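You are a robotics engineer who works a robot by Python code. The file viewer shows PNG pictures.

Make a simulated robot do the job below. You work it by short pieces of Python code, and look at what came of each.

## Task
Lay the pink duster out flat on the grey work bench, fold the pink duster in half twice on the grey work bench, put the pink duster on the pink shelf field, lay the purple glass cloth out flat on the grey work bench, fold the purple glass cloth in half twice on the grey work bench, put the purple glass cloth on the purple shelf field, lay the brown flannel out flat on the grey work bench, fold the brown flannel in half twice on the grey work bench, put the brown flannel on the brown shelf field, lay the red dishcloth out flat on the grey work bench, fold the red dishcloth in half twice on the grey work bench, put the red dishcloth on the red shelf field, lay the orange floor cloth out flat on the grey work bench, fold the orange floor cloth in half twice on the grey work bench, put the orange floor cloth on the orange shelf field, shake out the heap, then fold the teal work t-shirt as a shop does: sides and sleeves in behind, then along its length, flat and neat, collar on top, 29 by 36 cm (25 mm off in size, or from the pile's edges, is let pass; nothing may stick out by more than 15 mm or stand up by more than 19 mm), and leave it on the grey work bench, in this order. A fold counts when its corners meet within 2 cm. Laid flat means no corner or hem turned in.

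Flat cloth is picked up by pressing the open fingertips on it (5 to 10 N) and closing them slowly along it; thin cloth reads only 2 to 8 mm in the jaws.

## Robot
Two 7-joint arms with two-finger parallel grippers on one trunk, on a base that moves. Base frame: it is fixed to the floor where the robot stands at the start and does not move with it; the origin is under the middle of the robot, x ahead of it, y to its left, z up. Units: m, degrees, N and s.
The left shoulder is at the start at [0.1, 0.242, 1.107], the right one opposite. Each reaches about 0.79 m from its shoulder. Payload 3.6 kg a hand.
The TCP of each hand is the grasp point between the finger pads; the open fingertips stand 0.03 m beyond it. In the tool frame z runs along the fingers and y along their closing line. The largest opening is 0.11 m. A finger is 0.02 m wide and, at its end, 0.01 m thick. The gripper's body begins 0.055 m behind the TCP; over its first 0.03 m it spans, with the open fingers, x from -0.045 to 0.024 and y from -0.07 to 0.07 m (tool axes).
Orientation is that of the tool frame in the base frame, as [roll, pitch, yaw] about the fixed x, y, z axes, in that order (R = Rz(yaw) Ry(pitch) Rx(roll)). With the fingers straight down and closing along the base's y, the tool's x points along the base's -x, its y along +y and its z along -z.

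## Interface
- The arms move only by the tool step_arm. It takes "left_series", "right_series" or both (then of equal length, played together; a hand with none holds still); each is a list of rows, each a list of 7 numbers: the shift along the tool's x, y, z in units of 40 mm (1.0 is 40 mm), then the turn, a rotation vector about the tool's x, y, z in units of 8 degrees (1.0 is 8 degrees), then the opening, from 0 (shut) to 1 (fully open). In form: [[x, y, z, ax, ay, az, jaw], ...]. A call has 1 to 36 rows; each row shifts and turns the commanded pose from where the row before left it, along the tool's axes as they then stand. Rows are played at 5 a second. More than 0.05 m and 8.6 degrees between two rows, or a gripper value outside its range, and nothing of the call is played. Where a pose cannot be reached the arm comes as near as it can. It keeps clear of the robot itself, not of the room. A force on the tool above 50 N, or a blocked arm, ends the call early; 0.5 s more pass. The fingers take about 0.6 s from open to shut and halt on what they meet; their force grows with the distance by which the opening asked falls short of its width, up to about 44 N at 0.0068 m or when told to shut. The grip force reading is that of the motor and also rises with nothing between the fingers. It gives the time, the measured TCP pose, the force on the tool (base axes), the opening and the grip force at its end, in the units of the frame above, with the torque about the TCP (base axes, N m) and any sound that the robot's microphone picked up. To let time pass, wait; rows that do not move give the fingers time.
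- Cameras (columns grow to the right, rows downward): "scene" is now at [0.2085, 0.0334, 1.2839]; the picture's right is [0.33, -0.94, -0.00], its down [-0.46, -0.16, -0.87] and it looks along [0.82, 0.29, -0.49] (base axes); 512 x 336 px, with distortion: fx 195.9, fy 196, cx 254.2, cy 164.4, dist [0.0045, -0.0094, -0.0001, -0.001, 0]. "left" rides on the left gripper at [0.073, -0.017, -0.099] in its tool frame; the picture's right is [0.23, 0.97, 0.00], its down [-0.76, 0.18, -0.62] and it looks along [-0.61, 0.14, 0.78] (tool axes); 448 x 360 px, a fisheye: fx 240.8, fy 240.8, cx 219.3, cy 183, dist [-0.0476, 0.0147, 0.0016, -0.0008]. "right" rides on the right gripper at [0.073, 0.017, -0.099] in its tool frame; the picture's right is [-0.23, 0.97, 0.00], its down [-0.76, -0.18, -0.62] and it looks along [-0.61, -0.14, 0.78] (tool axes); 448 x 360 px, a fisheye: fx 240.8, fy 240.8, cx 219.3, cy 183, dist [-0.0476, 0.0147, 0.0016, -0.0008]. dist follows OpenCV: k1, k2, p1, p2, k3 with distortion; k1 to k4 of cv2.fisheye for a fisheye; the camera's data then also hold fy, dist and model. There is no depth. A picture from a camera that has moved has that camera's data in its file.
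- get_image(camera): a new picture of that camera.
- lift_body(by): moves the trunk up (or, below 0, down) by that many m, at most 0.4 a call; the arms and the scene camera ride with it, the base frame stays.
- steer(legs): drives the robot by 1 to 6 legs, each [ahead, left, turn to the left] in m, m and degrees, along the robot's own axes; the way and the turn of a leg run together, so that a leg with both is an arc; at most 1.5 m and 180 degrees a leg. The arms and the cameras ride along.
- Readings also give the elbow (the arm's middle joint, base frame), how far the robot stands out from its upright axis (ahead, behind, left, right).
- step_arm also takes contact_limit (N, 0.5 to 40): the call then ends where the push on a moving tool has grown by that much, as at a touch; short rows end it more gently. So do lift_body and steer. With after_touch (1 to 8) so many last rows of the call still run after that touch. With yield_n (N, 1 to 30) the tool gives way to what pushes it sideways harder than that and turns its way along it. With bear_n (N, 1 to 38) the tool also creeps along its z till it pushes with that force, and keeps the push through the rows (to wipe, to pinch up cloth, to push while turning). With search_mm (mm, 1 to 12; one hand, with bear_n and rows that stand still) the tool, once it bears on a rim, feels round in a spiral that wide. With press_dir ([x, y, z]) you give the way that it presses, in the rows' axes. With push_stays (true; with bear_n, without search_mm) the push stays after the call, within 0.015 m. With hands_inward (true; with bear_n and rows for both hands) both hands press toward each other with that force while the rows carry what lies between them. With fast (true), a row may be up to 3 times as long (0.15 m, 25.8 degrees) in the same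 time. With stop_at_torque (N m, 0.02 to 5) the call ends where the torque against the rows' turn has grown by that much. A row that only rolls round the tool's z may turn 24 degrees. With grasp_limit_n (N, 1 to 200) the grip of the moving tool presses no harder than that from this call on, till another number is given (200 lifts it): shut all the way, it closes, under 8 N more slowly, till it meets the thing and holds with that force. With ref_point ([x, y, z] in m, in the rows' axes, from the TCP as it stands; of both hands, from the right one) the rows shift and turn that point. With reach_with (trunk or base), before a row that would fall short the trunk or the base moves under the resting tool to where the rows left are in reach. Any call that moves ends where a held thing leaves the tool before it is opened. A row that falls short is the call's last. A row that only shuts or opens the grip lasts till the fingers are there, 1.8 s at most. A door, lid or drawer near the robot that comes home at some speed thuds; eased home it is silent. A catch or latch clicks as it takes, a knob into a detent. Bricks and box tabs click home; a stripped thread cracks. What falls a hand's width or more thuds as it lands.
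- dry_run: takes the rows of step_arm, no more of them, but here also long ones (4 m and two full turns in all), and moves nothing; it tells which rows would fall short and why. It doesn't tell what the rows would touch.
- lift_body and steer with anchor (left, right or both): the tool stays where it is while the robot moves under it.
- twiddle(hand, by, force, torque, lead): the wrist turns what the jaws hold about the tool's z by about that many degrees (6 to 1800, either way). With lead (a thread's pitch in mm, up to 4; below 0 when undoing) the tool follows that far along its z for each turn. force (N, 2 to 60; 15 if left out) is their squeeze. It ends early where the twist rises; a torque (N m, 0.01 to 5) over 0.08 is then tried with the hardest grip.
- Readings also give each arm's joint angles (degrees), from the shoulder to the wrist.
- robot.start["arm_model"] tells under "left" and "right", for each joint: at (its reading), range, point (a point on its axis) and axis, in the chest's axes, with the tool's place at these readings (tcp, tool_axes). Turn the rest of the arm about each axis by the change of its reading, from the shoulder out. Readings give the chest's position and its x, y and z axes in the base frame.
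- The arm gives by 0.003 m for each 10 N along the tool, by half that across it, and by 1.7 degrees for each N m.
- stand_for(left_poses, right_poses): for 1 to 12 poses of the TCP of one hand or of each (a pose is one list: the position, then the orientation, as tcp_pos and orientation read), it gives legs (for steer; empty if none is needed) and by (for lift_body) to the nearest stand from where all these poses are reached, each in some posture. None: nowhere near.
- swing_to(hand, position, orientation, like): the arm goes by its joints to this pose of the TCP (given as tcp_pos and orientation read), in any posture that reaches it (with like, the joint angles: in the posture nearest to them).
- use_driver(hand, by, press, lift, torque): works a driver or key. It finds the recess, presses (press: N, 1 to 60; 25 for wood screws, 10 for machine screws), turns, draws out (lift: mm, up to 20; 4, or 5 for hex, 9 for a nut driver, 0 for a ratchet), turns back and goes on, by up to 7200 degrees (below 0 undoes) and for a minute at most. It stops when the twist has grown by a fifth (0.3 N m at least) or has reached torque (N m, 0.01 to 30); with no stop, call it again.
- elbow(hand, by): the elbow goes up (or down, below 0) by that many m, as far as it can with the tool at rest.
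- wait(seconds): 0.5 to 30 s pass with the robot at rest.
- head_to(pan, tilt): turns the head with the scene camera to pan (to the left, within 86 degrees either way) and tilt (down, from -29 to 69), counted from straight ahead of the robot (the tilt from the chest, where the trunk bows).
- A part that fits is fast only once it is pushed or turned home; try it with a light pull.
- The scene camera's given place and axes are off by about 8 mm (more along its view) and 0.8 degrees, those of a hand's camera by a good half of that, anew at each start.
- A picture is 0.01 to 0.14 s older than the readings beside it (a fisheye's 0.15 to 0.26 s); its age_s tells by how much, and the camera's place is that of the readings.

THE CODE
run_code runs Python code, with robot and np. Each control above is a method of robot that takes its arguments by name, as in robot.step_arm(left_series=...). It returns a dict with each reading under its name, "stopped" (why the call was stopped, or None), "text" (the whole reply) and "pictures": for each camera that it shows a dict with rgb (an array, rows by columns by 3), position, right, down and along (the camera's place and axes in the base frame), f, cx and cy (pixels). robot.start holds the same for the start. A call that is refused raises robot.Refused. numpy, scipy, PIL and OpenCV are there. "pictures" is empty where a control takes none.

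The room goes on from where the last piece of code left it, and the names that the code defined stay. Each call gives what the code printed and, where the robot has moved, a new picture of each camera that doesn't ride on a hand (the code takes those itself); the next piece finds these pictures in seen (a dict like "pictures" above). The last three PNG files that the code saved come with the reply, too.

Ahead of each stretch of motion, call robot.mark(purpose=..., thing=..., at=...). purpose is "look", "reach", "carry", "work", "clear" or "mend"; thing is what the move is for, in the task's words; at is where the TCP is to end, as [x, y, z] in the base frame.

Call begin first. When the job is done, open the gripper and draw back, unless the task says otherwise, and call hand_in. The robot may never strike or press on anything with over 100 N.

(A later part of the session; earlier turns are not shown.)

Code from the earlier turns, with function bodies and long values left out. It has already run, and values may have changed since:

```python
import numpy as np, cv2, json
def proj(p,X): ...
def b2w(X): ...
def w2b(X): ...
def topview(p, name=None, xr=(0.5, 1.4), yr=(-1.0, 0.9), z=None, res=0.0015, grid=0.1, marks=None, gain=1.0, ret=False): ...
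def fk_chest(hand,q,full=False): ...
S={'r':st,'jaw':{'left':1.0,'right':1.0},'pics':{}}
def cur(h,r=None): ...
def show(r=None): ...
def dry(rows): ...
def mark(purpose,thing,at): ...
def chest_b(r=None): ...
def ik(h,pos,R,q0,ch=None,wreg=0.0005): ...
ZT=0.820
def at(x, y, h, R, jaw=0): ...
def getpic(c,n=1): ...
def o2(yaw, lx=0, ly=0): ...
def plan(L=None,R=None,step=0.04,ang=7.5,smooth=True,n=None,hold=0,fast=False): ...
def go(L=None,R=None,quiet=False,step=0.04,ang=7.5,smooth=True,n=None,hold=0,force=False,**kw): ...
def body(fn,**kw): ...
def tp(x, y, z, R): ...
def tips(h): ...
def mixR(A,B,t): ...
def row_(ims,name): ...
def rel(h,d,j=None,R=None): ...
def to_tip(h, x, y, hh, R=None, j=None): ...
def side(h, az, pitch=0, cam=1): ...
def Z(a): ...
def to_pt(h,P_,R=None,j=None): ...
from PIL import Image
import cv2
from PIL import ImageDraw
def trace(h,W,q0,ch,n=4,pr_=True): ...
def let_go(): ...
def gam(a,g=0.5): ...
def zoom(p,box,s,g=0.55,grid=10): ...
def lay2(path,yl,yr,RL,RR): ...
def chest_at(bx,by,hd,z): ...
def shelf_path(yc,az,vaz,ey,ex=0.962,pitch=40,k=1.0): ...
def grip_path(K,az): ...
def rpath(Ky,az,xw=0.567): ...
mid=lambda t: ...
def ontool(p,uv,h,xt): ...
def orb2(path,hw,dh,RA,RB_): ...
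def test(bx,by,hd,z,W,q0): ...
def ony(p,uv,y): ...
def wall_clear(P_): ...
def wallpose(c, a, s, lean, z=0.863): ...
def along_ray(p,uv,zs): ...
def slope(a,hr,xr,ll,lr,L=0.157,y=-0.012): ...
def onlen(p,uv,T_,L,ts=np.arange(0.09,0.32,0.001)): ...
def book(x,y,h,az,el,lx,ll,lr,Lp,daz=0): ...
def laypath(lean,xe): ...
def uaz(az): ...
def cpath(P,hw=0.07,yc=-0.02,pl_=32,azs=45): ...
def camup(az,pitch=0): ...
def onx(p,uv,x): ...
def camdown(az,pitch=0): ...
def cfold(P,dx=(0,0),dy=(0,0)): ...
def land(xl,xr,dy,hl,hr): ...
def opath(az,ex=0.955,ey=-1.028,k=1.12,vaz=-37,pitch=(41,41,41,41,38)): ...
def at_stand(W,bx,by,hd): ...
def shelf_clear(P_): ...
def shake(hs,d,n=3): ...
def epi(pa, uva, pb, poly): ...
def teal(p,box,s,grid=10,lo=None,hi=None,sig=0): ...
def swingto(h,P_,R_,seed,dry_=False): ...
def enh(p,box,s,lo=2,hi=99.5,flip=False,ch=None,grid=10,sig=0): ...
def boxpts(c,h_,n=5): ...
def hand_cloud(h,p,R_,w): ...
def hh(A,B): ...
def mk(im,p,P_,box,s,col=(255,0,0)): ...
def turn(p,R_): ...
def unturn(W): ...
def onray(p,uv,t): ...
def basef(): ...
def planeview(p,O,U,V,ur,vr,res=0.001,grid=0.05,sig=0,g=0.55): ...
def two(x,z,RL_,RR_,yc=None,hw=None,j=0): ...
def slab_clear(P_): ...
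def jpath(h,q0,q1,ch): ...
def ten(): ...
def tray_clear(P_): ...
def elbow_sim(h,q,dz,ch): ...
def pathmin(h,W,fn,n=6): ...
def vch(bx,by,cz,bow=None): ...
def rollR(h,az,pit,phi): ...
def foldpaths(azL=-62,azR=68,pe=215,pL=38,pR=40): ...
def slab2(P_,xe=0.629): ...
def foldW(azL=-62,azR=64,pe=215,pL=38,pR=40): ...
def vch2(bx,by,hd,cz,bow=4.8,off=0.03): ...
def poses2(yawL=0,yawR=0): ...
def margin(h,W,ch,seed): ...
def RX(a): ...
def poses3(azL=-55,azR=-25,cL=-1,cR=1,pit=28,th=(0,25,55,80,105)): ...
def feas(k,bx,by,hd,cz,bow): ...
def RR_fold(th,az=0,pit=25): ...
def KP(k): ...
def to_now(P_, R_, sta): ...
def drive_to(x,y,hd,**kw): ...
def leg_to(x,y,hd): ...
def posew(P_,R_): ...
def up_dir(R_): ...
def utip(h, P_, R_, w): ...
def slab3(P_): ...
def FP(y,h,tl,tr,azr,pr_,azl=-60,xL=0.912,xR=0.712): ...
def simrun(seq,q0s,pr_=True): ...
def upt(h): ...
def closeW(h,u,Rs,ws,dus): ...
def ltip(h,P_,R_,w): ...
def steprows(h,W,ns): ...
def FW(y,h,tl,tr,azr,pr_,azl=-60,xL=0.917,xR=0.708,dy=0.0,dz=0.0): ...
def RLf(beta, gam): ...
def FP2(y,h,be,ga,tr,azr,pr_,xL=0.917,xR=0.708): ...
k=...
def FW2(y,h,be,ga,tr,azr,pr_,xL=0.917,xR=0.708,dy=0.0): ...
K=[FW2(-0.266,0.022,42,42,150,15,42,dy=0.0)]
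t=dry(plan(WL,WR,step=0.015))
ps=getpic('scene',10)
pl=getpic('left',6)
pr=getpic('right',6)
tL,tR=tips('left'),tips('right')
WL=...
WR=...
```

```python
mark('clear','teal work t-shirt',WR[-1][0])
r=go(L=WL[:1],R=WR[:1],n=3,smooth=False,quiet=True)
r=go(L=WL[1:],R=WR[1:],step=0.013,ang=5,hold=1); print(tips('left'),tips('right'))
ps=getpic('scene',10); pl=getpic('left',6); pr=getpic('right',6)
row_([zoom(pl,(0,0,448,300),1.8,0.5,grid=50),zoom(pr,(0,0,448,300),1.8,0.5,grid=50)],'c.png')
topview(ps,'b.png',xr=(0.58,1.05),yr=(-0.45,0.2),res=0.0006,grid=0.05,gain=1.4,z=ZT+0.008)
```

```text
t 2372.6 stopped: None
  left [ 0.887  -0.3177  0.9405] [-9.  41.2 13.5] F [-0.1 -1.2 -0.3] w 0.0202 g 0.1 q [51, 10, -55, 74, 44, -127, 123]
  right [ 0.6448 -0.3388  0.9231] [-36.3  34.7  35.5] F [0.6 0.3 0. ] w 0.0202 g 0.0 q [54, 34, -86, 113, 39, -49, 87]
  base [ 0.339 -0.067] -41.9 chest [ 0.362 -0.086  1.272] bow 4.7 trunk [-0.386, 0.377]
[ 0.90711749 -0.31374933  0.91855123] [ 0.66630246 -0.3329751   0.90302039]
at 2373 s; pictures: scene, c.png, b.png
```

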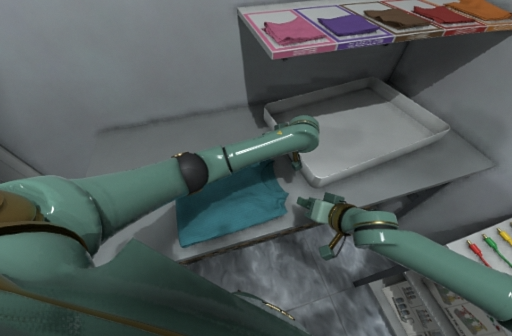

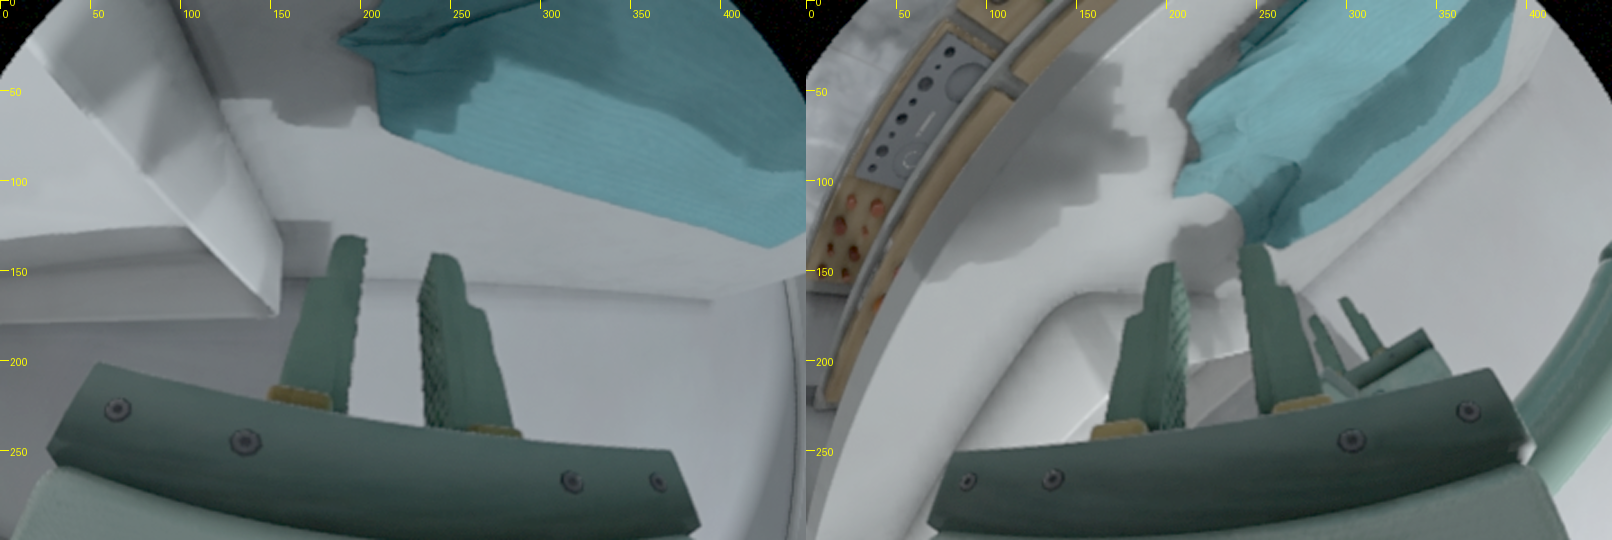

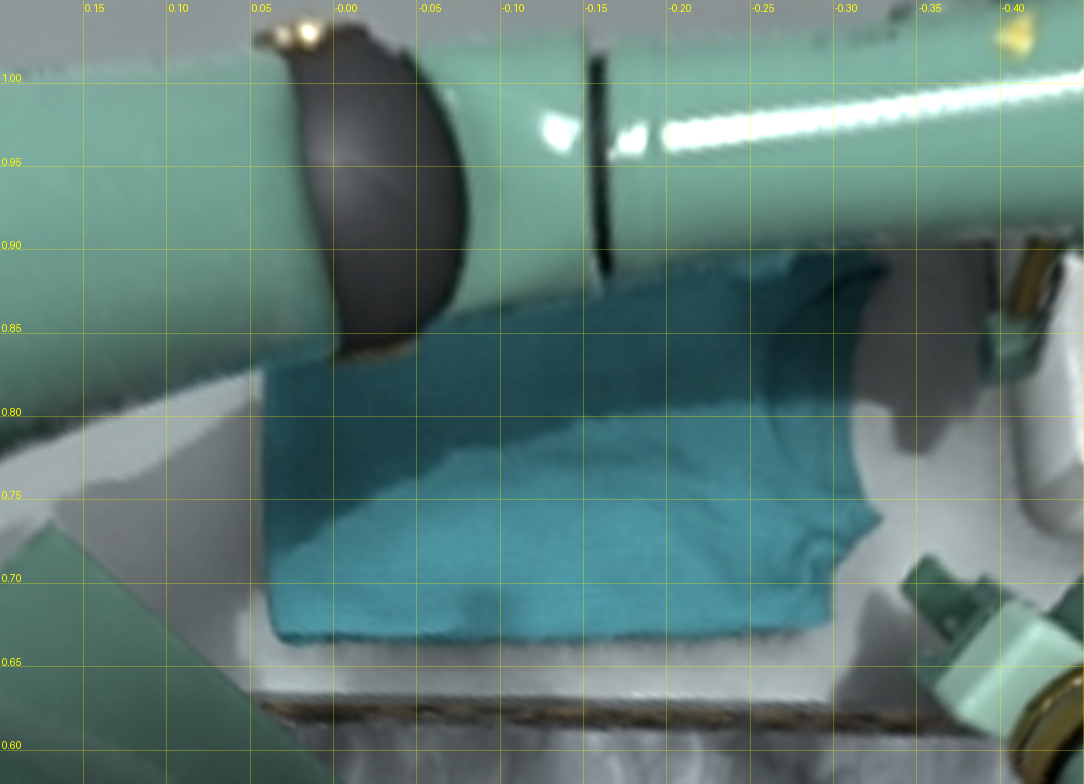

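```python
pl_r,pr_r=pl,pr
Ra=o2(-10,35,-25); Rb=side('left',-70,42,-1)
WL=[to_pt('left',(0.89,-0.12,0.96),Ra,0.18),to_pt('left',(0.83,0.17,0.92),Rb,0.18)]
trace('left',[cur('left')]+WL,S['r']['left_joint angles'],chest_b()); print(pathmin('left',WL,slab2)); print(dry(plan(WL,None)))
```

```text
[  51   10  -55   74   44 -127  123] e 0.000 elbow [ 0.73 -0.05  1.07]
   [ 19  69 -40 132  42 -79 117] e 0.000 elbow [0.77 0.26 1.15]
   [  90  129 -131  109  -37   37  154] e 0.000 elbow [0.58 0.39 1.27]
[0.0869, 0.0836]
every row is in reach
at 2373 s; pictures: scene
```

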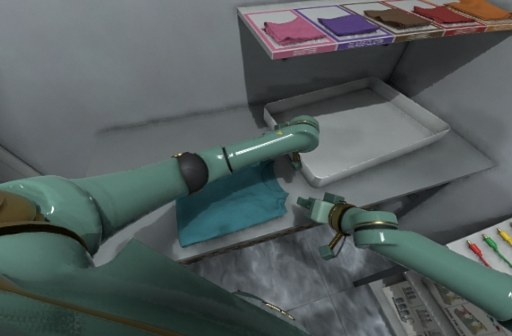

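```python
print(slab2(hand_cloud('left',*cur('left'),0.02)),slab2(hand_cloud('right',*cur('right'),0.02)))
ch=vch2(0.24,-0.13,0,1.272)
b,h_,f,l=basef(); Q=Z(-h_)
P0={h:(np.array([0.24,-0.13,0])+Q@(cur(h)[0]-b),Q@cur(h)[1]) for h in('left','right')}
print({h:P0[h][0].round(3) for h in P0})
Rb=side('left',-60,35,-1); Rc_=side('right',55,35,1)
trace('left',[P0['left'],(tp(0.83,0.12,0.94,o2(10,40,-10)),o2(10,40,-10)),(tp(0.80,0.17,0.91,Rb),Rb)],S['r']['left_joint angles'],ch)
Rd=camdown(35,45)
trace('right',[P0['right'],(tp(0.63,-0.26,0.93,Rd),Rd),(tp(0.62,-0.36,0.93,Rc_),Rc_)],S['r']['right_joint angles'],ch)
mark('clear','teal work t-shirt',[0.78,0.19,0.93])
r=body('steer',legs=[leg_to(0.24,-0.13,0)]); r=body('head_to',pan=0,tilt=50); show(r)
ps=getpic('scene',10); pl=getpic('left',6); pr=getpic('right',6)
row_([zoom(pl,(0,0,448,300),1.8,0.5,grid=50),zoom(pr,(0,0,448,300),1.8,0.5,grid=50)],'c.png')
topview(ps,'b.png',xr=(0.58,1.05),yr=(-0.45,0.2),res=0.0006,grid=0.05,gain=1.4,z=ZT+0.008)
```

```text
0.0885 0.0678
{'left': array([0.815, 0.049, 0.94 ]), 'right': array([ 0.649, -0.128,  0.923])}
   [  51   10  -55   74   44 -127  123] e 0.000 elbow [0.53 0.14 1.07]
   [ 46  47 -53  99  56 -65  75] e 0.000 elbow [0.45 0.32 1.11]
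   [ 40  50 -43  69 131 -62  30] e 0.000 elbow [0.43 0.34 1.11]
   [ 54  34 -86 113  39 -49  87] e 0.000 elbow [ 0.5  -0.52  1.09]
   [ 55  59 -91 135  28 -62  78] e 0.000 elbow [ 0.43 -0.62  1.15]
   [  93   78 -136  122   71    4   77] e 0.000 elbow [ 0.37 -0.67  1.25]
t 2376.3 stopped: None
  left [0.8161 0.0467 0.94  ] [32.7 41.3 13.6] F [ 0.7 -0.4 -0.6] w 0.0202 g 0.0 q [51, 10, -55, 74, 44, -127, 123]
  right [ 0.6505 -0.1296  0.9233] [ 5.3 34.7 35.4] F [-0.3 -0.4  0.1] w 0.0202 g 0.0 q [54, 34, -86, 113, 39, -49, 87]
  base [ 0.24  -0.131] -0.1 chest [ 0.271 -0.129  1.272] bow 4.7 trunk [-0.385, 0.378]
at 2376 s; pictures: scene, c.png, b.png
```

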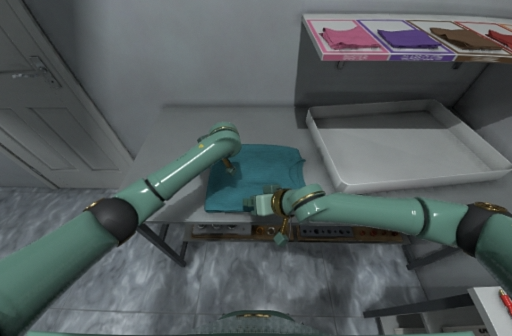

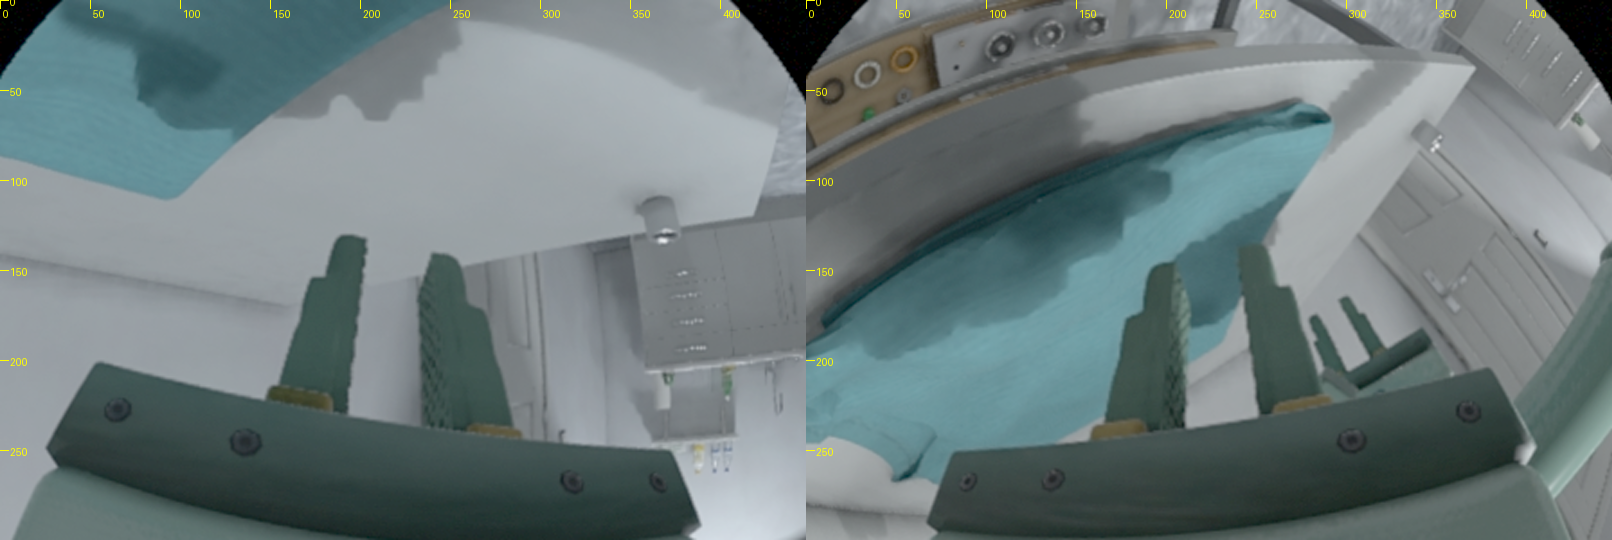

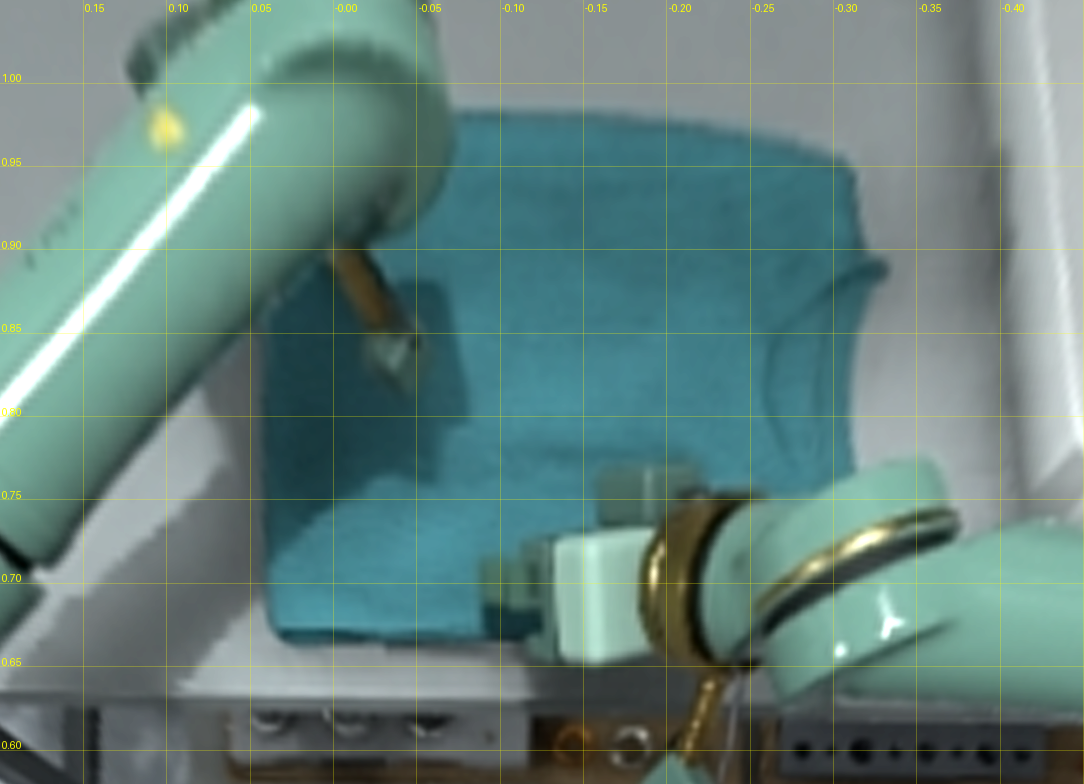

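```python
psB,plB,prB=ps,pl,pr
Rb=side('left',-62,30,-1); Rm=o2(10,40,-15)
WL=[to_pt('left',(0.84,0.12,0.93),Rm,0.18),to_pt('left',(0.86,0.17,0.885),Rb,0.18)]
Rd=camdown(55,40)
WR=[to_pt('right',(0.665,-0.385,0.915),Rd,0.18)]
print(pathmin('left',WL,slab2),pathmin('right',WR,slab2),pathmin('right',WR,tray_clear))
trace('left',[cur('left')]+WL,S['r']['left_joint angles'],chest_b()); trace('right',[cur('right')]+WR,S['r']['right_joint angles'],chest_b())
print(dry(plan(WL,WR)))
```

```text
[0.088, 0.0469] [0.068] [0.0617]
   [  51   10  -55   74   44 -127  123] e 0.000 elbow [0.53 0.14 1.07]
   [ 46  48 -54  95  59 -57  68] e 0.000 elbow [0.46 0.33 1.11]
   [ 54  31 -41  27 141 -79  13] e 0.000 elbow [0.52 0.26 1.11]
   [ 54  35 -86 113  39 -50  87] e 0.000 elbow [ 0.5  -0.52  1.09]
   [ 103   69 -145  113   24    7   39] e 0.000 elbow [ 0.42 -0.66  1.26]
every row is in reach
at 2376 s; pictures: scene
```

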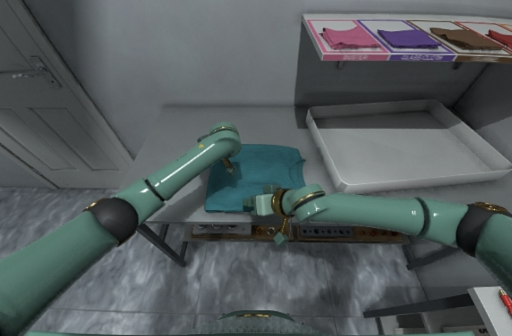

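```python
ch=chest_b(); c,Rc=ch; q0=np.array(S['r']['right_joint angles'])
def packc(P_):
    d=np.maximum(0,np.stack([np.maximum(0.66-P_[:,0],P_[:,0]-0.97),np.maximum(-0.335-P_[:,1],P_[:,1]-0.045),P_[:,2]-0.85],1)); return round(float(np.linalg.norm(d,axis=1).min()),3)
for T_,Rd,seed in(((0.65,-0.39,0.92),camdown(55,40),[25,45,-25,110,120,-60,-30]),((0.62,-0.38,0.90),side('right',50,30,1),[25,45,-25,110,130,-50,50]),((0.64,-0.38,0.91),side('right',50,35,1),[35,50,-35,110,120,-50,60])):
    q1,e=ik('right',tp(*T_,Rd),Rd,seed,ch); cl=[hand_cloud('right',Rc@(k:=fk_chest('right',q0*(1-t)+q1*t))[0]+c,Rc@k[1],0.02) for t in np.linspace(0,1,9)]
    print(q1.round(),round(e,4),jpath('right',q0,q1,ch),[packc(x) for x in cl],min(tray_clear(x) for x in cl),min(slab2(x) for x in cl))
```

```text
[ -4.  64. -16. 115.  99. -45. -31.] 0.0 (0.026, 0.016) [0.037, 0.031, 0.026, 0.023, 0.022, 0.024, 0.032, 0.056, 0.085] 0.0754 0.0516
[-19.  62. -13. 116. 107. -25.  35.] 0.0 (0.026, 0.018) [0.037, 0.03, 0.027, 0.026, 0.029, 0.033, 0.038, 0.047, 0.077] 0.1127 0.0441
[ -1.  72. -31. 117.  94. -20.  55.] 0.0001 (0.027, 0.024) [0.037, 0.027, 0.023, 0.02, 0.02, 0.024, 0.03, 0.046, 0.073] 0.0957 0.0429
at 2376 s; pictures: none, as the robot has not moved
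```

```python
Rd=camdown(55,40); mark('clear','teal work t-shirt',tp(0.65,-0.39,0.92,Rd))
r=swingto('right',tp(0.65,-0.39,0.92,Rd),Rd,[5,52,-20,115,105,-50,-31])
WL=[to_pt('left',(0.83,0.12,0.93),Rm,0.18),to_pt('left',(0.83,0.16,0.885),Rb,0.18)]
r=go(L=WL,hold=1)
ps=getpic('scene',16); pl=getpic('left',10); pr=getpic('right',10)
row_([zoom(pl,(0,0,448,300),1.8,0.5,grid=50),zoom(pr,(0,0,448,300),1.8,0.5,grid=50)],'c.png')
topview(ps,'b.png',xr=(0.58,1.05),yr=(-0.45,0.2),res=0.0006,grid=0.05,gain=1.4,z=ZT+0.012)
row_([zoom(ps,(195,135,320,225),6,0.55,grid=10),enh(ps,(195,135,320,225),6,sig=5,lo=3,hi=97)],'a.png')
```

```text
swing right [ -5.  62. -14. 115.  99. -46. -31.] 0.0
t 2382.2 stopped: None
  left [0.8184 0.1832 0.8992] [ 28.2  -0.  -60.2] F [0.6 0.2 0.2] w 0.0202 g 0.1 q [43, 38, -37, 49, 135, -72, 19]
  right [ 0.6366 -0.4097  0.9403] [55.3 49.7 -0.1] F [0.6 0.4 0.4] w 0.0202 g 0.0 q [-4, 63, -14, 115, 99, -46, -31]
  base [ 0.24  -0.131] -0.1 chest [ 0.27  -0.13   1.272] bow 4.7 trunk [-0.385, 0.378]
at 2382 s; pictures: scene, c.png, b.png, a.png
```

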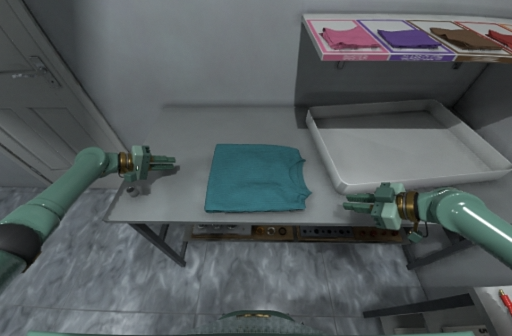

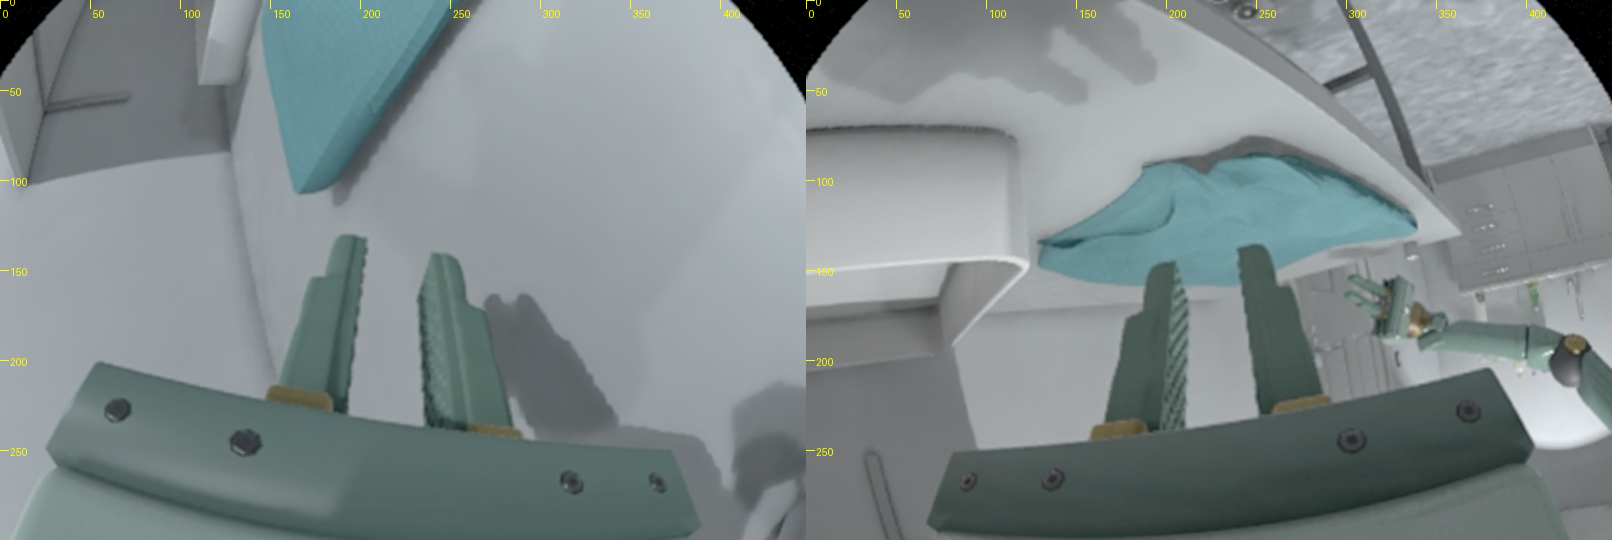

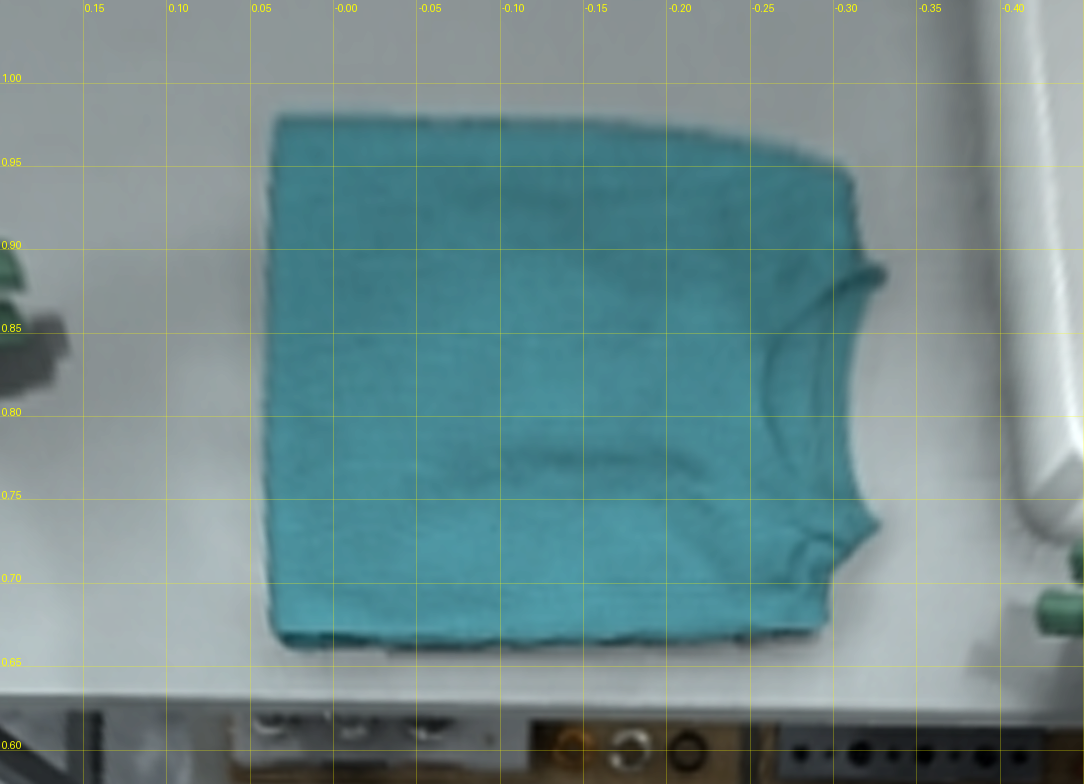

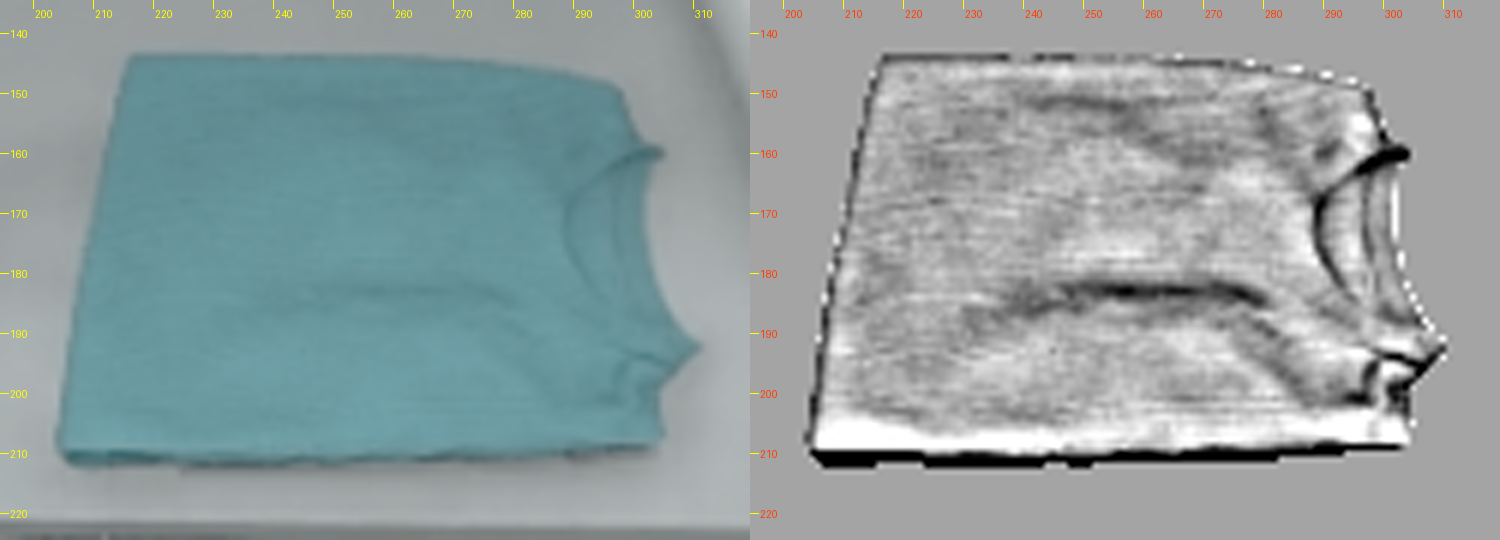

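```python
def tealness(p):
    a=p['rgb'].astype(float); return ((a[...,1]+a[...,2])/2-a[...,0])/np.maximum((a[...,1]+a[...,2])/2,1)
def slice_img(p,y=None,x=None,ur=(0.6,1.02),zr=(0.80,0.90),res=0.0004):
    us=np.arange(*ur,res); zs=np.arange(zr[1],zr[0],-res); U,Zz=np.meshgrid(us,zs)
    P=np.stack([U.ravel(),np.full(U.size,y),Zz.ravel()],1) if y is not None else np.stack([np.full(U.size,x),U.ravel(),Zz.ravel()],1)
    uv=proj(p,b2w(P)).astype(np.float32); H,W=p['rgb'].shape[:2]
    rgb=cv2.remap(p['rgb'],uv[:,0].reshape(U.shape),uv[:,1].reshape(U.shape),cv2.INTER_LINEAR).astype(float)
    t=((rgb[...,1]+rgb[...,2])/2-rgb[...,0])/np.maximum((rgb[...,1]+rgb[...,2])/2,1)
    ok=((uv[:,0]>2)&(uv[:,0]<W-3)&(uv[:,1]>2)&(uv[:,1]<H-3)).reshape(U.shape)&(rgb.max(2)>25)
    green=(rgb[...,1]-rgb[...,2])>0.06*rgb[...,1]
    return t,ok&~green,us,zs
pics={'ps':ps,'pl':pl,'pr':pr,'plB':plB,'prB':prB,'pl_r':pl_r,'pr_r':pr_r}
for k,v in pics.items(): print(k,w2b(v['position']).round(3))
cols=[(255,255,0),(255,0,0),(0,255,0),(255,128,0),(0,200,255),(255,0,255),(255,255,255)]
def slice_plot(**kw):
    img=None
    for (k,v),c_ in zip(pics.items(),cols):
        t,ok,us,zs=slice_img(v,**kw)
        if img is None: img=np.zeros(t.shape+(3,),np.uint8)+30; hull=np.ones(t.shape,bool); E=[]
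        m=t>0.27; hull&=m|~ok
        e=(cv2.dilate(m.astype(np.uint8),np.ones((3,3)))>0)&~m&(cv2.erode(ok.astype(np.uint8),np.ones((9,9)))>0); E.append((e,c_))
    img[hull]=(40,100,110)
    for e,c_ in E: img[e]=c_
    im=Image.fromarray(img); d=ImageDraw.Draw(im,'RGBA'); res=us[1]-us[0]
    for u in np.arange(np.ceil(us[0]/0.02)*0.02,us[-1],0.02): d.line([((u-us[0])/res,0),((u-us[0])/res,im.height)],fill=(255,255,255,40)); d.text(((u-us[0])/res+2,2),'%.2f'%u)
    for z in np.arange(0.82,0.895,0.01): d.line([(0,(zs[0]-z)/res),(im.width,(zs[0]-z)/res)],fill=(255,255,255,110 if abs(z-0.82)<1e-3 else 40)); d.text((2,(zs[0]-z)/res),'%.2f'%z)
    d.text((60,20),str(kw)); return im
def col_(ims,name):
    W=max(i.width for i in ims); o=Image.new('RGB',(W,sum(i.height for i in ims))); y=0
    for i in ims: o.paste(i,(0,y)); y+=i.height
    o.save(name)
col_([slice_plot(y=y,zr=(0.81,0.885)) for y in(0.02,-0.05,-0.12,-0.19,-0.26)],'a.png')
col_([slice_plot(x=x,ur=(-0.36,0.08),zr=(0.81,0.885)) for x in(0.68,0.735,0.81,0.885,0.945)],'b.png')
print(tealness(ps)[170,250],tealness(ps)[130,250],tealness(pr)[120,230],tealness(pr)[70,230],tealness(pl)[40,190],tealness(pl)[100,250])
```

```text
ps [ 0.371 -0.13   1.419]
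pl [0.719 0.216 0.96 ]
pr [ 0.551 -0.504  0.943]
plB [ 0.742 -0.045  0.959]
prB [ 0.54  -0.184  0.954]
pl_r [ 0.769 -0.337  0.959]
pr_r [ 0.528 -0.305  0.952]
0.5 0.057692307692307696 0.4807692307692308 0.0695970695970696 0.5287356321839081 0.12195121951219512
at 2382 s; pictures: a.png, b.png
```

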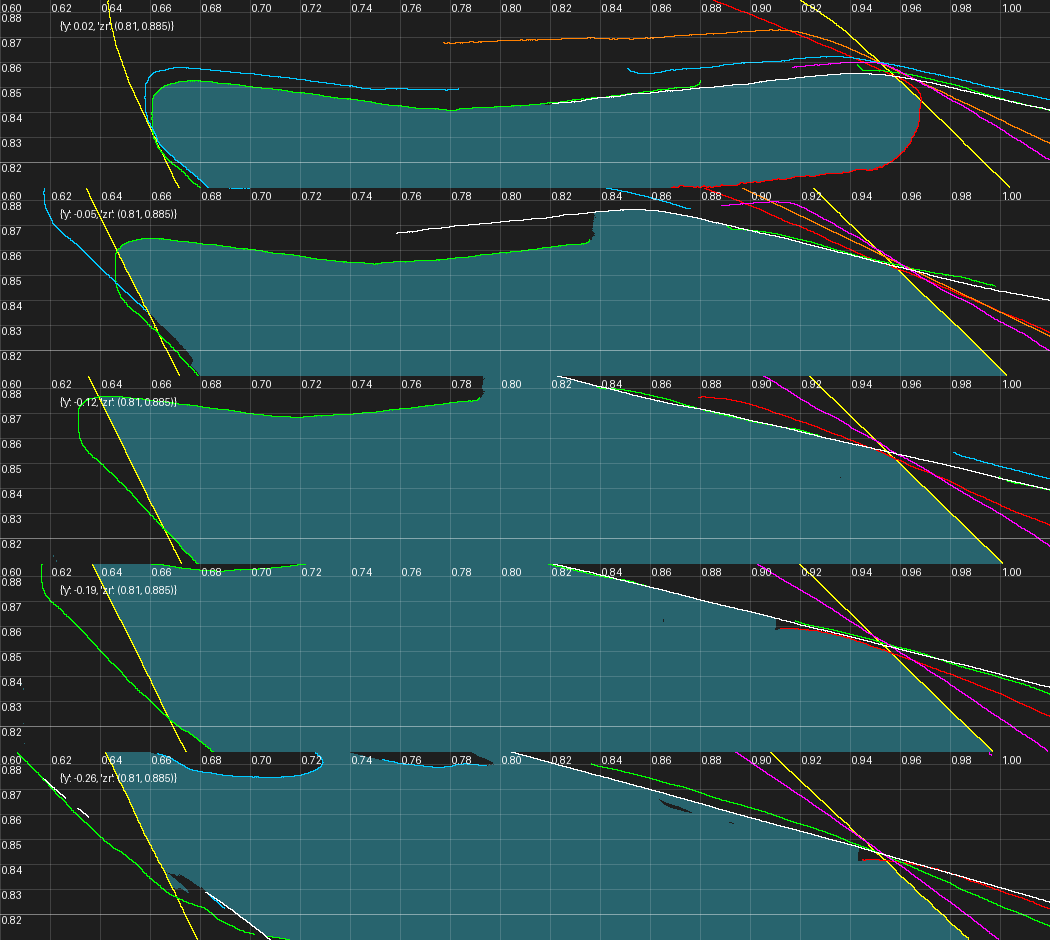

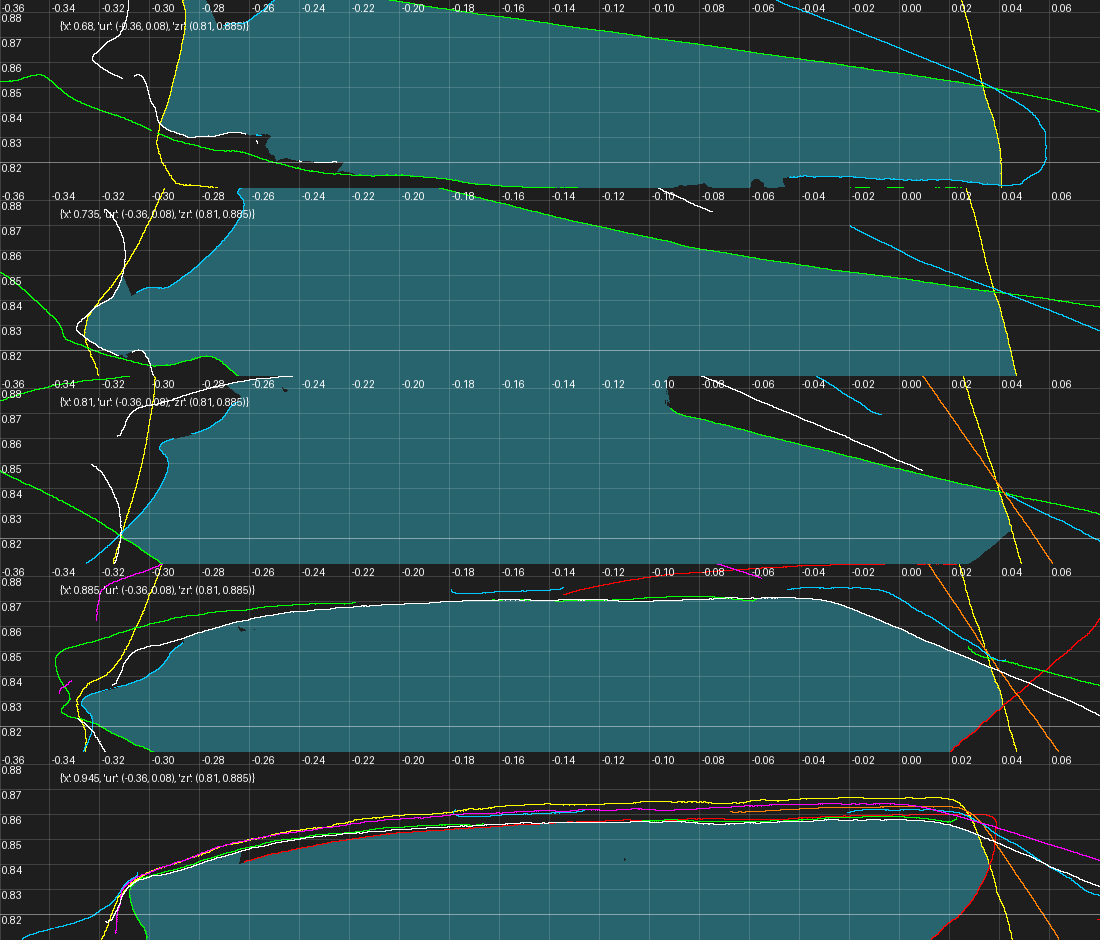

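```python
def warp(p,z,xr=(0.66,0.97),yr=(-0.33,0.05),res=0.001):
    out,xs,ys=topview(p,xr=xr,yr=yr,z=z,res=res,ret=True); a=out.astype(float)
    g=(a[...,1]+a[...,2])/2; m=((g-a[...,0])>0.3*g)&(np.abs(a[...,1]-a[...,2])<0.2*g)&(a[...,2]>a[...,1]*0.97)
    return np.log(np.maximum(g,1)),cv2.erode(m.astype(np.uint8),np.ones((7,7))).astype(float),xs,ys
def sweep(A,B,sig=10,pre=2.0):
    zs=np.arange(0.822,0.866,0.001); C=[]
    for z in zs:
        a,ma,xs,ys=warp(A,z); b,mb,_,_=warp(B,z); m=ma*mb
        G=lambda v,s=sig:cv2.GaussianBlur(v,(0,0),s)
        a=G(a*ma,pre)/np.maximum(G(ma,pre),1e-3); b=G(b*mb,pre)/np.maximum(G(mb,pre),1e-3)
        w=np.maximum(G(m),1e-3); am=G(a*m)/w; bm=G(b*m)/w
        va=G(a*a*m)/w-am**2; vb=G(b*b*m)/w-bm**2; c=(G(a*b*m)/w-am*bm)/np.sqrt(np.maximum(va*vb,1e-12))
        C.append(np.where((w>0.8)&(va>0.004)&(vb>0.004),c,-1))
    C=np.array(C); return zs[C.argmax(0)],C.max(0),xs,ys
for nm,A,B in(('plB-prB',plB,prB),('psB-prB',psB,prB),('psB-plB',psB,plB),('pl_r-pr_r',pl_r,pr_r)):
    Zm,Cm,xs,ys=sweep(A,B); print(nm,'   y:',' '.join('%5.2f'%y for y in ys[10::25]))
    for i in range(10,len(xs),22):
        print('  x %.2f    '%xs[i],' '.join(('%5.0f'%((Zm[i,j]-ZT)*1000) if Cm[i,j]>0.95 else '    .') for j in range(10,len(ys),25)))
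```

```text
plB-prB    y:  0.04  0.01 -0.01 -0.04 -0.06 -0.09 -0.11 -0.14 -0.16 -0.19 -0.21 -0.24 -0.26 -0.29 -0.31
  x 0.96         .     .     .     .     .     .     .     .     .     .     .     .     .     .     .
  x 0.94         .     .     .     .     .     .     .     .     .     .     .     .     .     .     .
  x 0.92         .     .     .     .     .     .     .     .     .     .     .     .     .     .     .
  x 0.89         .    34    31     .     .     .     .     .     .     .     .     .     .     .     .
  x 0.87         .     .     .     .     .     .     .     .     .     .     .     .     .     .     .
  x 0.85         .     .     .     .     .     .     .     .     .     .     .     .     .     .     .
  x 0.83         .     .     .     .     .     .     .     .     .     .     .     .     .     .     .
  x 0.81         .     .     .     .     .     .     .     .     .     .     .     .     .     .     .
  x 0.78         .     .     .     .     .     .     .     .     .     .     .     .     .     .     .
  x 0.76         .     .     .     .     .     .     .     .     .     .     .     .     .     .     .
  x 0.74         .     .     .     .     .     .     .     .     .     .     .     .     .     .     .
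  x 0.72         .     .     .     .     .     .     .     .     .     .     .     .     .     .     .
  x 0.70         .     .     .     .     .     .     .     .     .     .     .     .     .     .     .
  x 0.67         .     .     .     .     .     .     .     .     .     .     .     .     .     .     .
psB-prB    y:  0.04  0.01 -0.01 -0.04 -0.06 -0.09 -0.11 -0.14 -0.16 -0.19 -0.21 -0.24 -0.26 -0.29 -0.31
  x 0.96         .     .     .     .     .     .     .     .     .     .     .     .     .     .     .
  x 0.94         .     .     .     .     .     .     .     .     .     .     .     .     .     .     .
  x 0.92         .     .     .     .     .     .     .     .     .     .     .     .     .     .     .
  x 0.89         .     .     .     .     .     .     .     .     .     .     .     .     .     .     .
  x 0.87         .     .     .     .     .     .     .     .     .     .     .     .     .     .     .
  x 0.85         .     .     .     .     .     .     .     .     .     .     .     .     .     .     .
  x 0.83         .     .     .     .     .     .     .     .     .     .     .     .     .     .     .
  x 0.81         .     .     .     .     .     .     .     .     .     .     .     .     .     .     .
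  x 0.78         .     .     .     .     .     .     .     .     .     .     .     .     .     .     .
  x 0.76         .     .     .    18     .     .     .     .     .     .     .     .     .     .     .
  x 0.74         .     .     .     .     .     .     .     .     .     .     .     .     .     .     .
  x 0.72         .     .     .     .     .     .     .     .     .     .     .     .     .     .     .
  x 0.70         .     .     .     .     .     .     .     .     .     .     .     .     .     .     .
  x 0.67         .     .     .     .     .     .     .     .     .     .     .     .     .     .     .
psB-plB    y:  0.04  0.01 -0.01 -0.04 -0.06 -0.09 -0.11 -0.14 -0.16 -0.19 -0.21 -0.24 -0.26 -0.29 -0.31
  x 0.96         .     .     .     .     .     .     .     .     .     .     .     .     .     .     .
  x 0.94         .     .     .     .     .     .     .     .     .     .     .     .     .     .     .
  x 0.92         .     .     .     .     .     .     .     .     .     .     .     .     .     .     .
  x 0.89         .     .     .     .     .     .     .     .     .     .     .     .     .     .     .
  x 0.87         .     .     .     .     .     .     .     .     .     .     .     .     .     .     .
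  x 0.85         .     .     .     .     .     .     .     .     .     .     .     .     .     .     .
  x 0.83         .     .     .     .     .     .     .     .     .     .     .     .     .     .     .
  x 0.81         .     .     .     .     .     .     .     .     .     .     .     .     .     .     .
  x 0.78         .     .     .     .     .     .     .     .     .     .     .     .     .     .     .
  x 0.76         .     .     .     .     .     .     .     .     .     .     .     .     .     .     .
  x 0.74         .     .     .     .     .     .     .     .     .     .     .     .     .     .     .
  x 0.72         .     .     .     .     .     .     .     .     .     .     .     .     .     .     .
  x 0.70         .     .     .     .     .     .     .     .     .     .     .     .     .     .     .
  x 0.67         .     .     .     .     .     .     .     .     .     .     .     .     .     .     .
pl_r-pr_r    y:  0.04  0.01 -0.01 -0.04 -0.06 -0.09 -0.11 -0.14 -0.16 -0.19 -0.21 -0.24 -0.26 -0.29 -0.31
  x 0.96         .     .     .     .     .     .     .     .     .     .     .     .     .     .     .
  x 0.94         .     .     .     .     .     .     .     .     .     .     .     .     .     .     .
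  x 0.92         .     .     .     .     .     .     .     .     .     .     .     .    20    17     .
  x 0.89         .     .     .     .     .     .     .     .     .     .     .     .     .    21     .
  x 0.87         .     .     .     .     .     .     .     .     .     .     .     .     .     .     .
  x 0.85         .     .     .     .     .     .     .     .     .     .     .     .     .     .     .
  x 0.83         .     .     .     .     .     .     .     .     .     .     .     .     .     .     .
  x 0.81         .     .     .     .     .     .     .     .     .     .     .     .     .     .     .
  x 0.78         .     .     .     .     .     .     .     .     .     .     .     .     .     .     .
  x 0.76         .     .     .     .     .     .     .     .     .     .     .     .     .     .     .
  x 0.74         .     .     .     .     .     .     .     .     .     .     .     .     .     .     .
  x 0.72         .     .     .     .     .     .     .     .     .     .     .     .     .     .     .
  x 0.70         .     .     .     .     .     .     .     .     .     .     .     .     .     .     .
  x 0.67         .     .     .     .     .     .     .     .     .     .     .     .     .     .     .
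at 2382 s; pictures: none, as the robot has not moved
```

```python
def nw(p,z):
    a,m,xs,ys=warp(p,z,res=0.0012); v=a[m>0]; lo,hi=np.percentile(v,[5,90]); return np.where(m>0,np.clip((a-lo)/(hi-lo),0,1),0.5)*255
def ov(ps_,z):
    im=Image.fromarray(np.stack([nw(p_,z) for p_ in ps_],2).astype(np.uint8)); ImageDraw.Draw(im).text((4,4),'%d mm'%round((z-ZT)*1000),fill=(255,0,0)); return im
zz=[0.835,0.840,0.845,0.850,0.855]
def rowi(ims):
    o=Image.new('RGB',(sum(i.width for i in ims),ims[0].height)); x=0
    for i in ims: o.paste(i,(x,0)); x+=i.width
    return o
col_([rowi([ov((psB,prB,prB),z) for z in zz]),rowi([ov((psB,plB,plB),z) for z in zz]),rowi([ov((pl_r,pr_r,pr_r),z) for z in zz])],'a.png')
```

```text
at 2382 s; pictures: a.png
```

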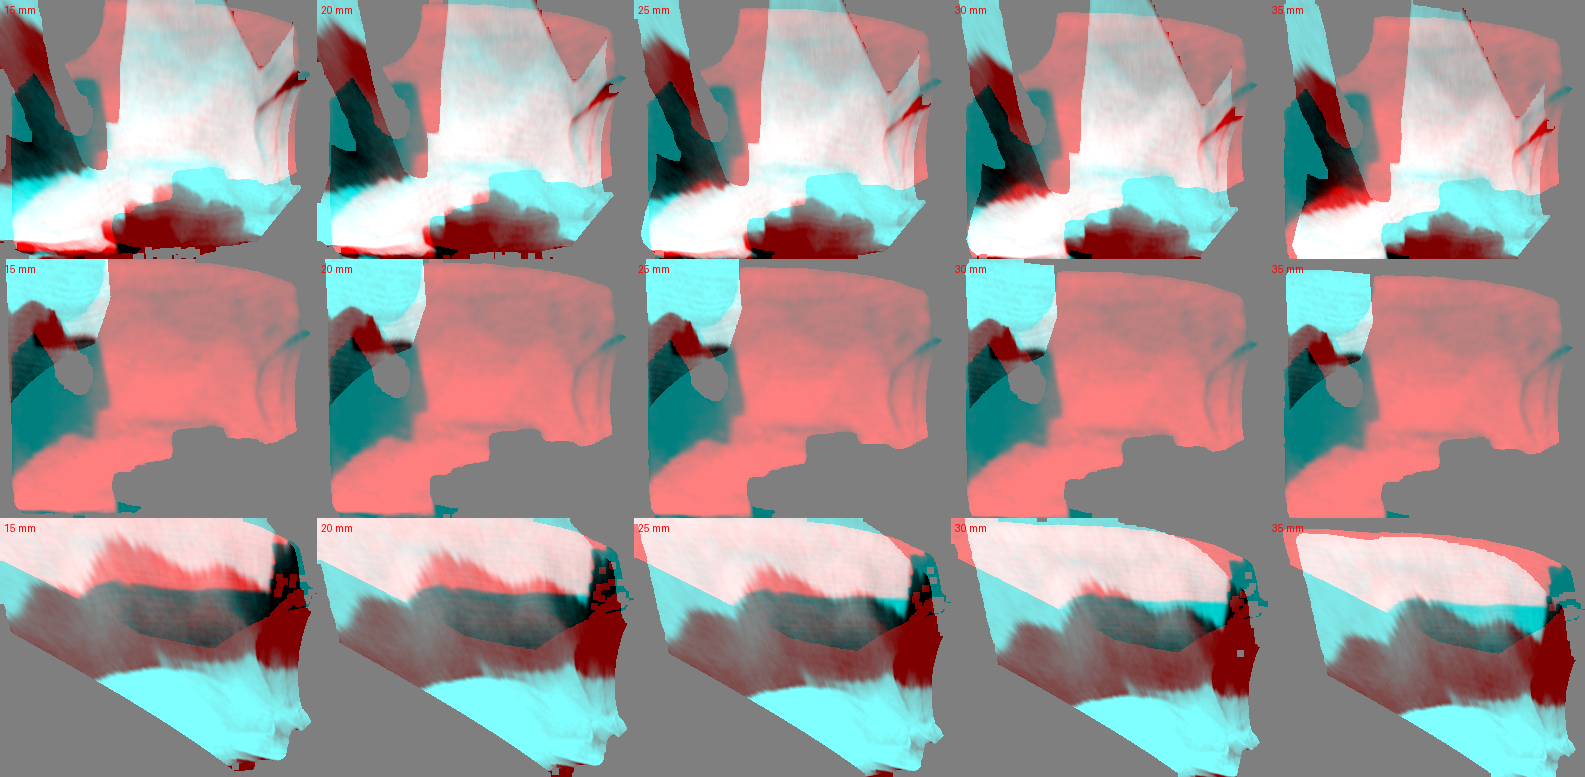

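```python
ps1,pl1,pr1=ps,pl,pr
Rp=o2(0,10,0); jp=0.08/0.11
WL=[to_tip('left',0.83,0.08,0.085,mixR(cur('left')[1],Rp,0.55),0.45),to_tip('left',0.826,-0.02,0.07,Rp,jp)]
WR=[to_tip('right',0.72,-0.31,0.095,mixR(cur('right')[1],Rp,0.5),0.45),to_tip('right',0.826,-0.205,0.07,Rp,jp)]
ch2=vch2(0.365,-0.13,0,1.272)
for h,W,y0 in(('left',WL,-0.02),('right',WR,-0.205)):
    o=trace(h,[cur(h)]+W,S['r'][h+'_joint angles'],chest_b()); print('  ',[packc(hand_cloud(h,p_,R_,j*.11)) for p_,R_,j in W],pathmin(h,W,tray_clear))
    trace(h,[(at(x,y0+dy,0.01,Rp,jp),Rp) for x,dy in((0.95,0),(0.95,-0.06),(0.68,-0.06),(0.68,0))],o[-1][0],ch2)
print(hh(WL[-1],WR[-1]),dry(plan(WL,WR)))
```

```text
[ 43  38 -37  48 135 -72  19] e 0.000 elbow [0.47 0.29 1.08]
   [ 61  40 -62  75 101 -74  58] e 0.000 elbow [0.51 0.29 1.14]
   [ 71  16 -79  64  87 -92  76] e 0.000 elbow [0.57 0.17 1.15]
   [0.081, 0.041] [0.4584, 0.3311]
   [ 66  12 -79  54  81 -83  69] e 0.000 elbow [0.69 0.15 1.13]
   [ 67   2 -80  44  80 -82  69] e 0.000 elbow [0.69 0.09 1.13]
   [  56   23  -95  115   73 -107  129] e 0.000 elbow [0.64 0.21 1.08]
   [  55   35  -95  122   69 -102  123] e 0.000 elbow [0.62 0.27 1.09]
   [ -4  63 -14 115  99 -47 -31] e 0.000 elbow [ 0.29 -0.65  1.12]
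   [ 30  41 -37 114  71 -90  46] e 0.000 elbow [ 0.42 -0.56  1.06]
   [  57    3  -48   60   67 -108   72] e 0.000 elbow [ 0.55 -0.37  1.1 ]
   [0.066, 0.04] [0.0639, 0.081]
   [ 55   1 -51  49  60 -94  64] e 0.000 elbow [ 0.67 -0.36  1.09]
   [ 53  10 -49  57  63 -96  62] e 0.000 elbow [ 0.66 -0.4   1.08]
   [  19   31  -55  124   64 -123  104] e 0.000 elbow [ 0.5  -0.51  1.  ]
   [  21   21  -59  118   64 -130  110] e 0.000 elbow [ 0.52 -0.46  0.99]
0.0448 every row is in reach
at 2382 s; pictures: scene
```

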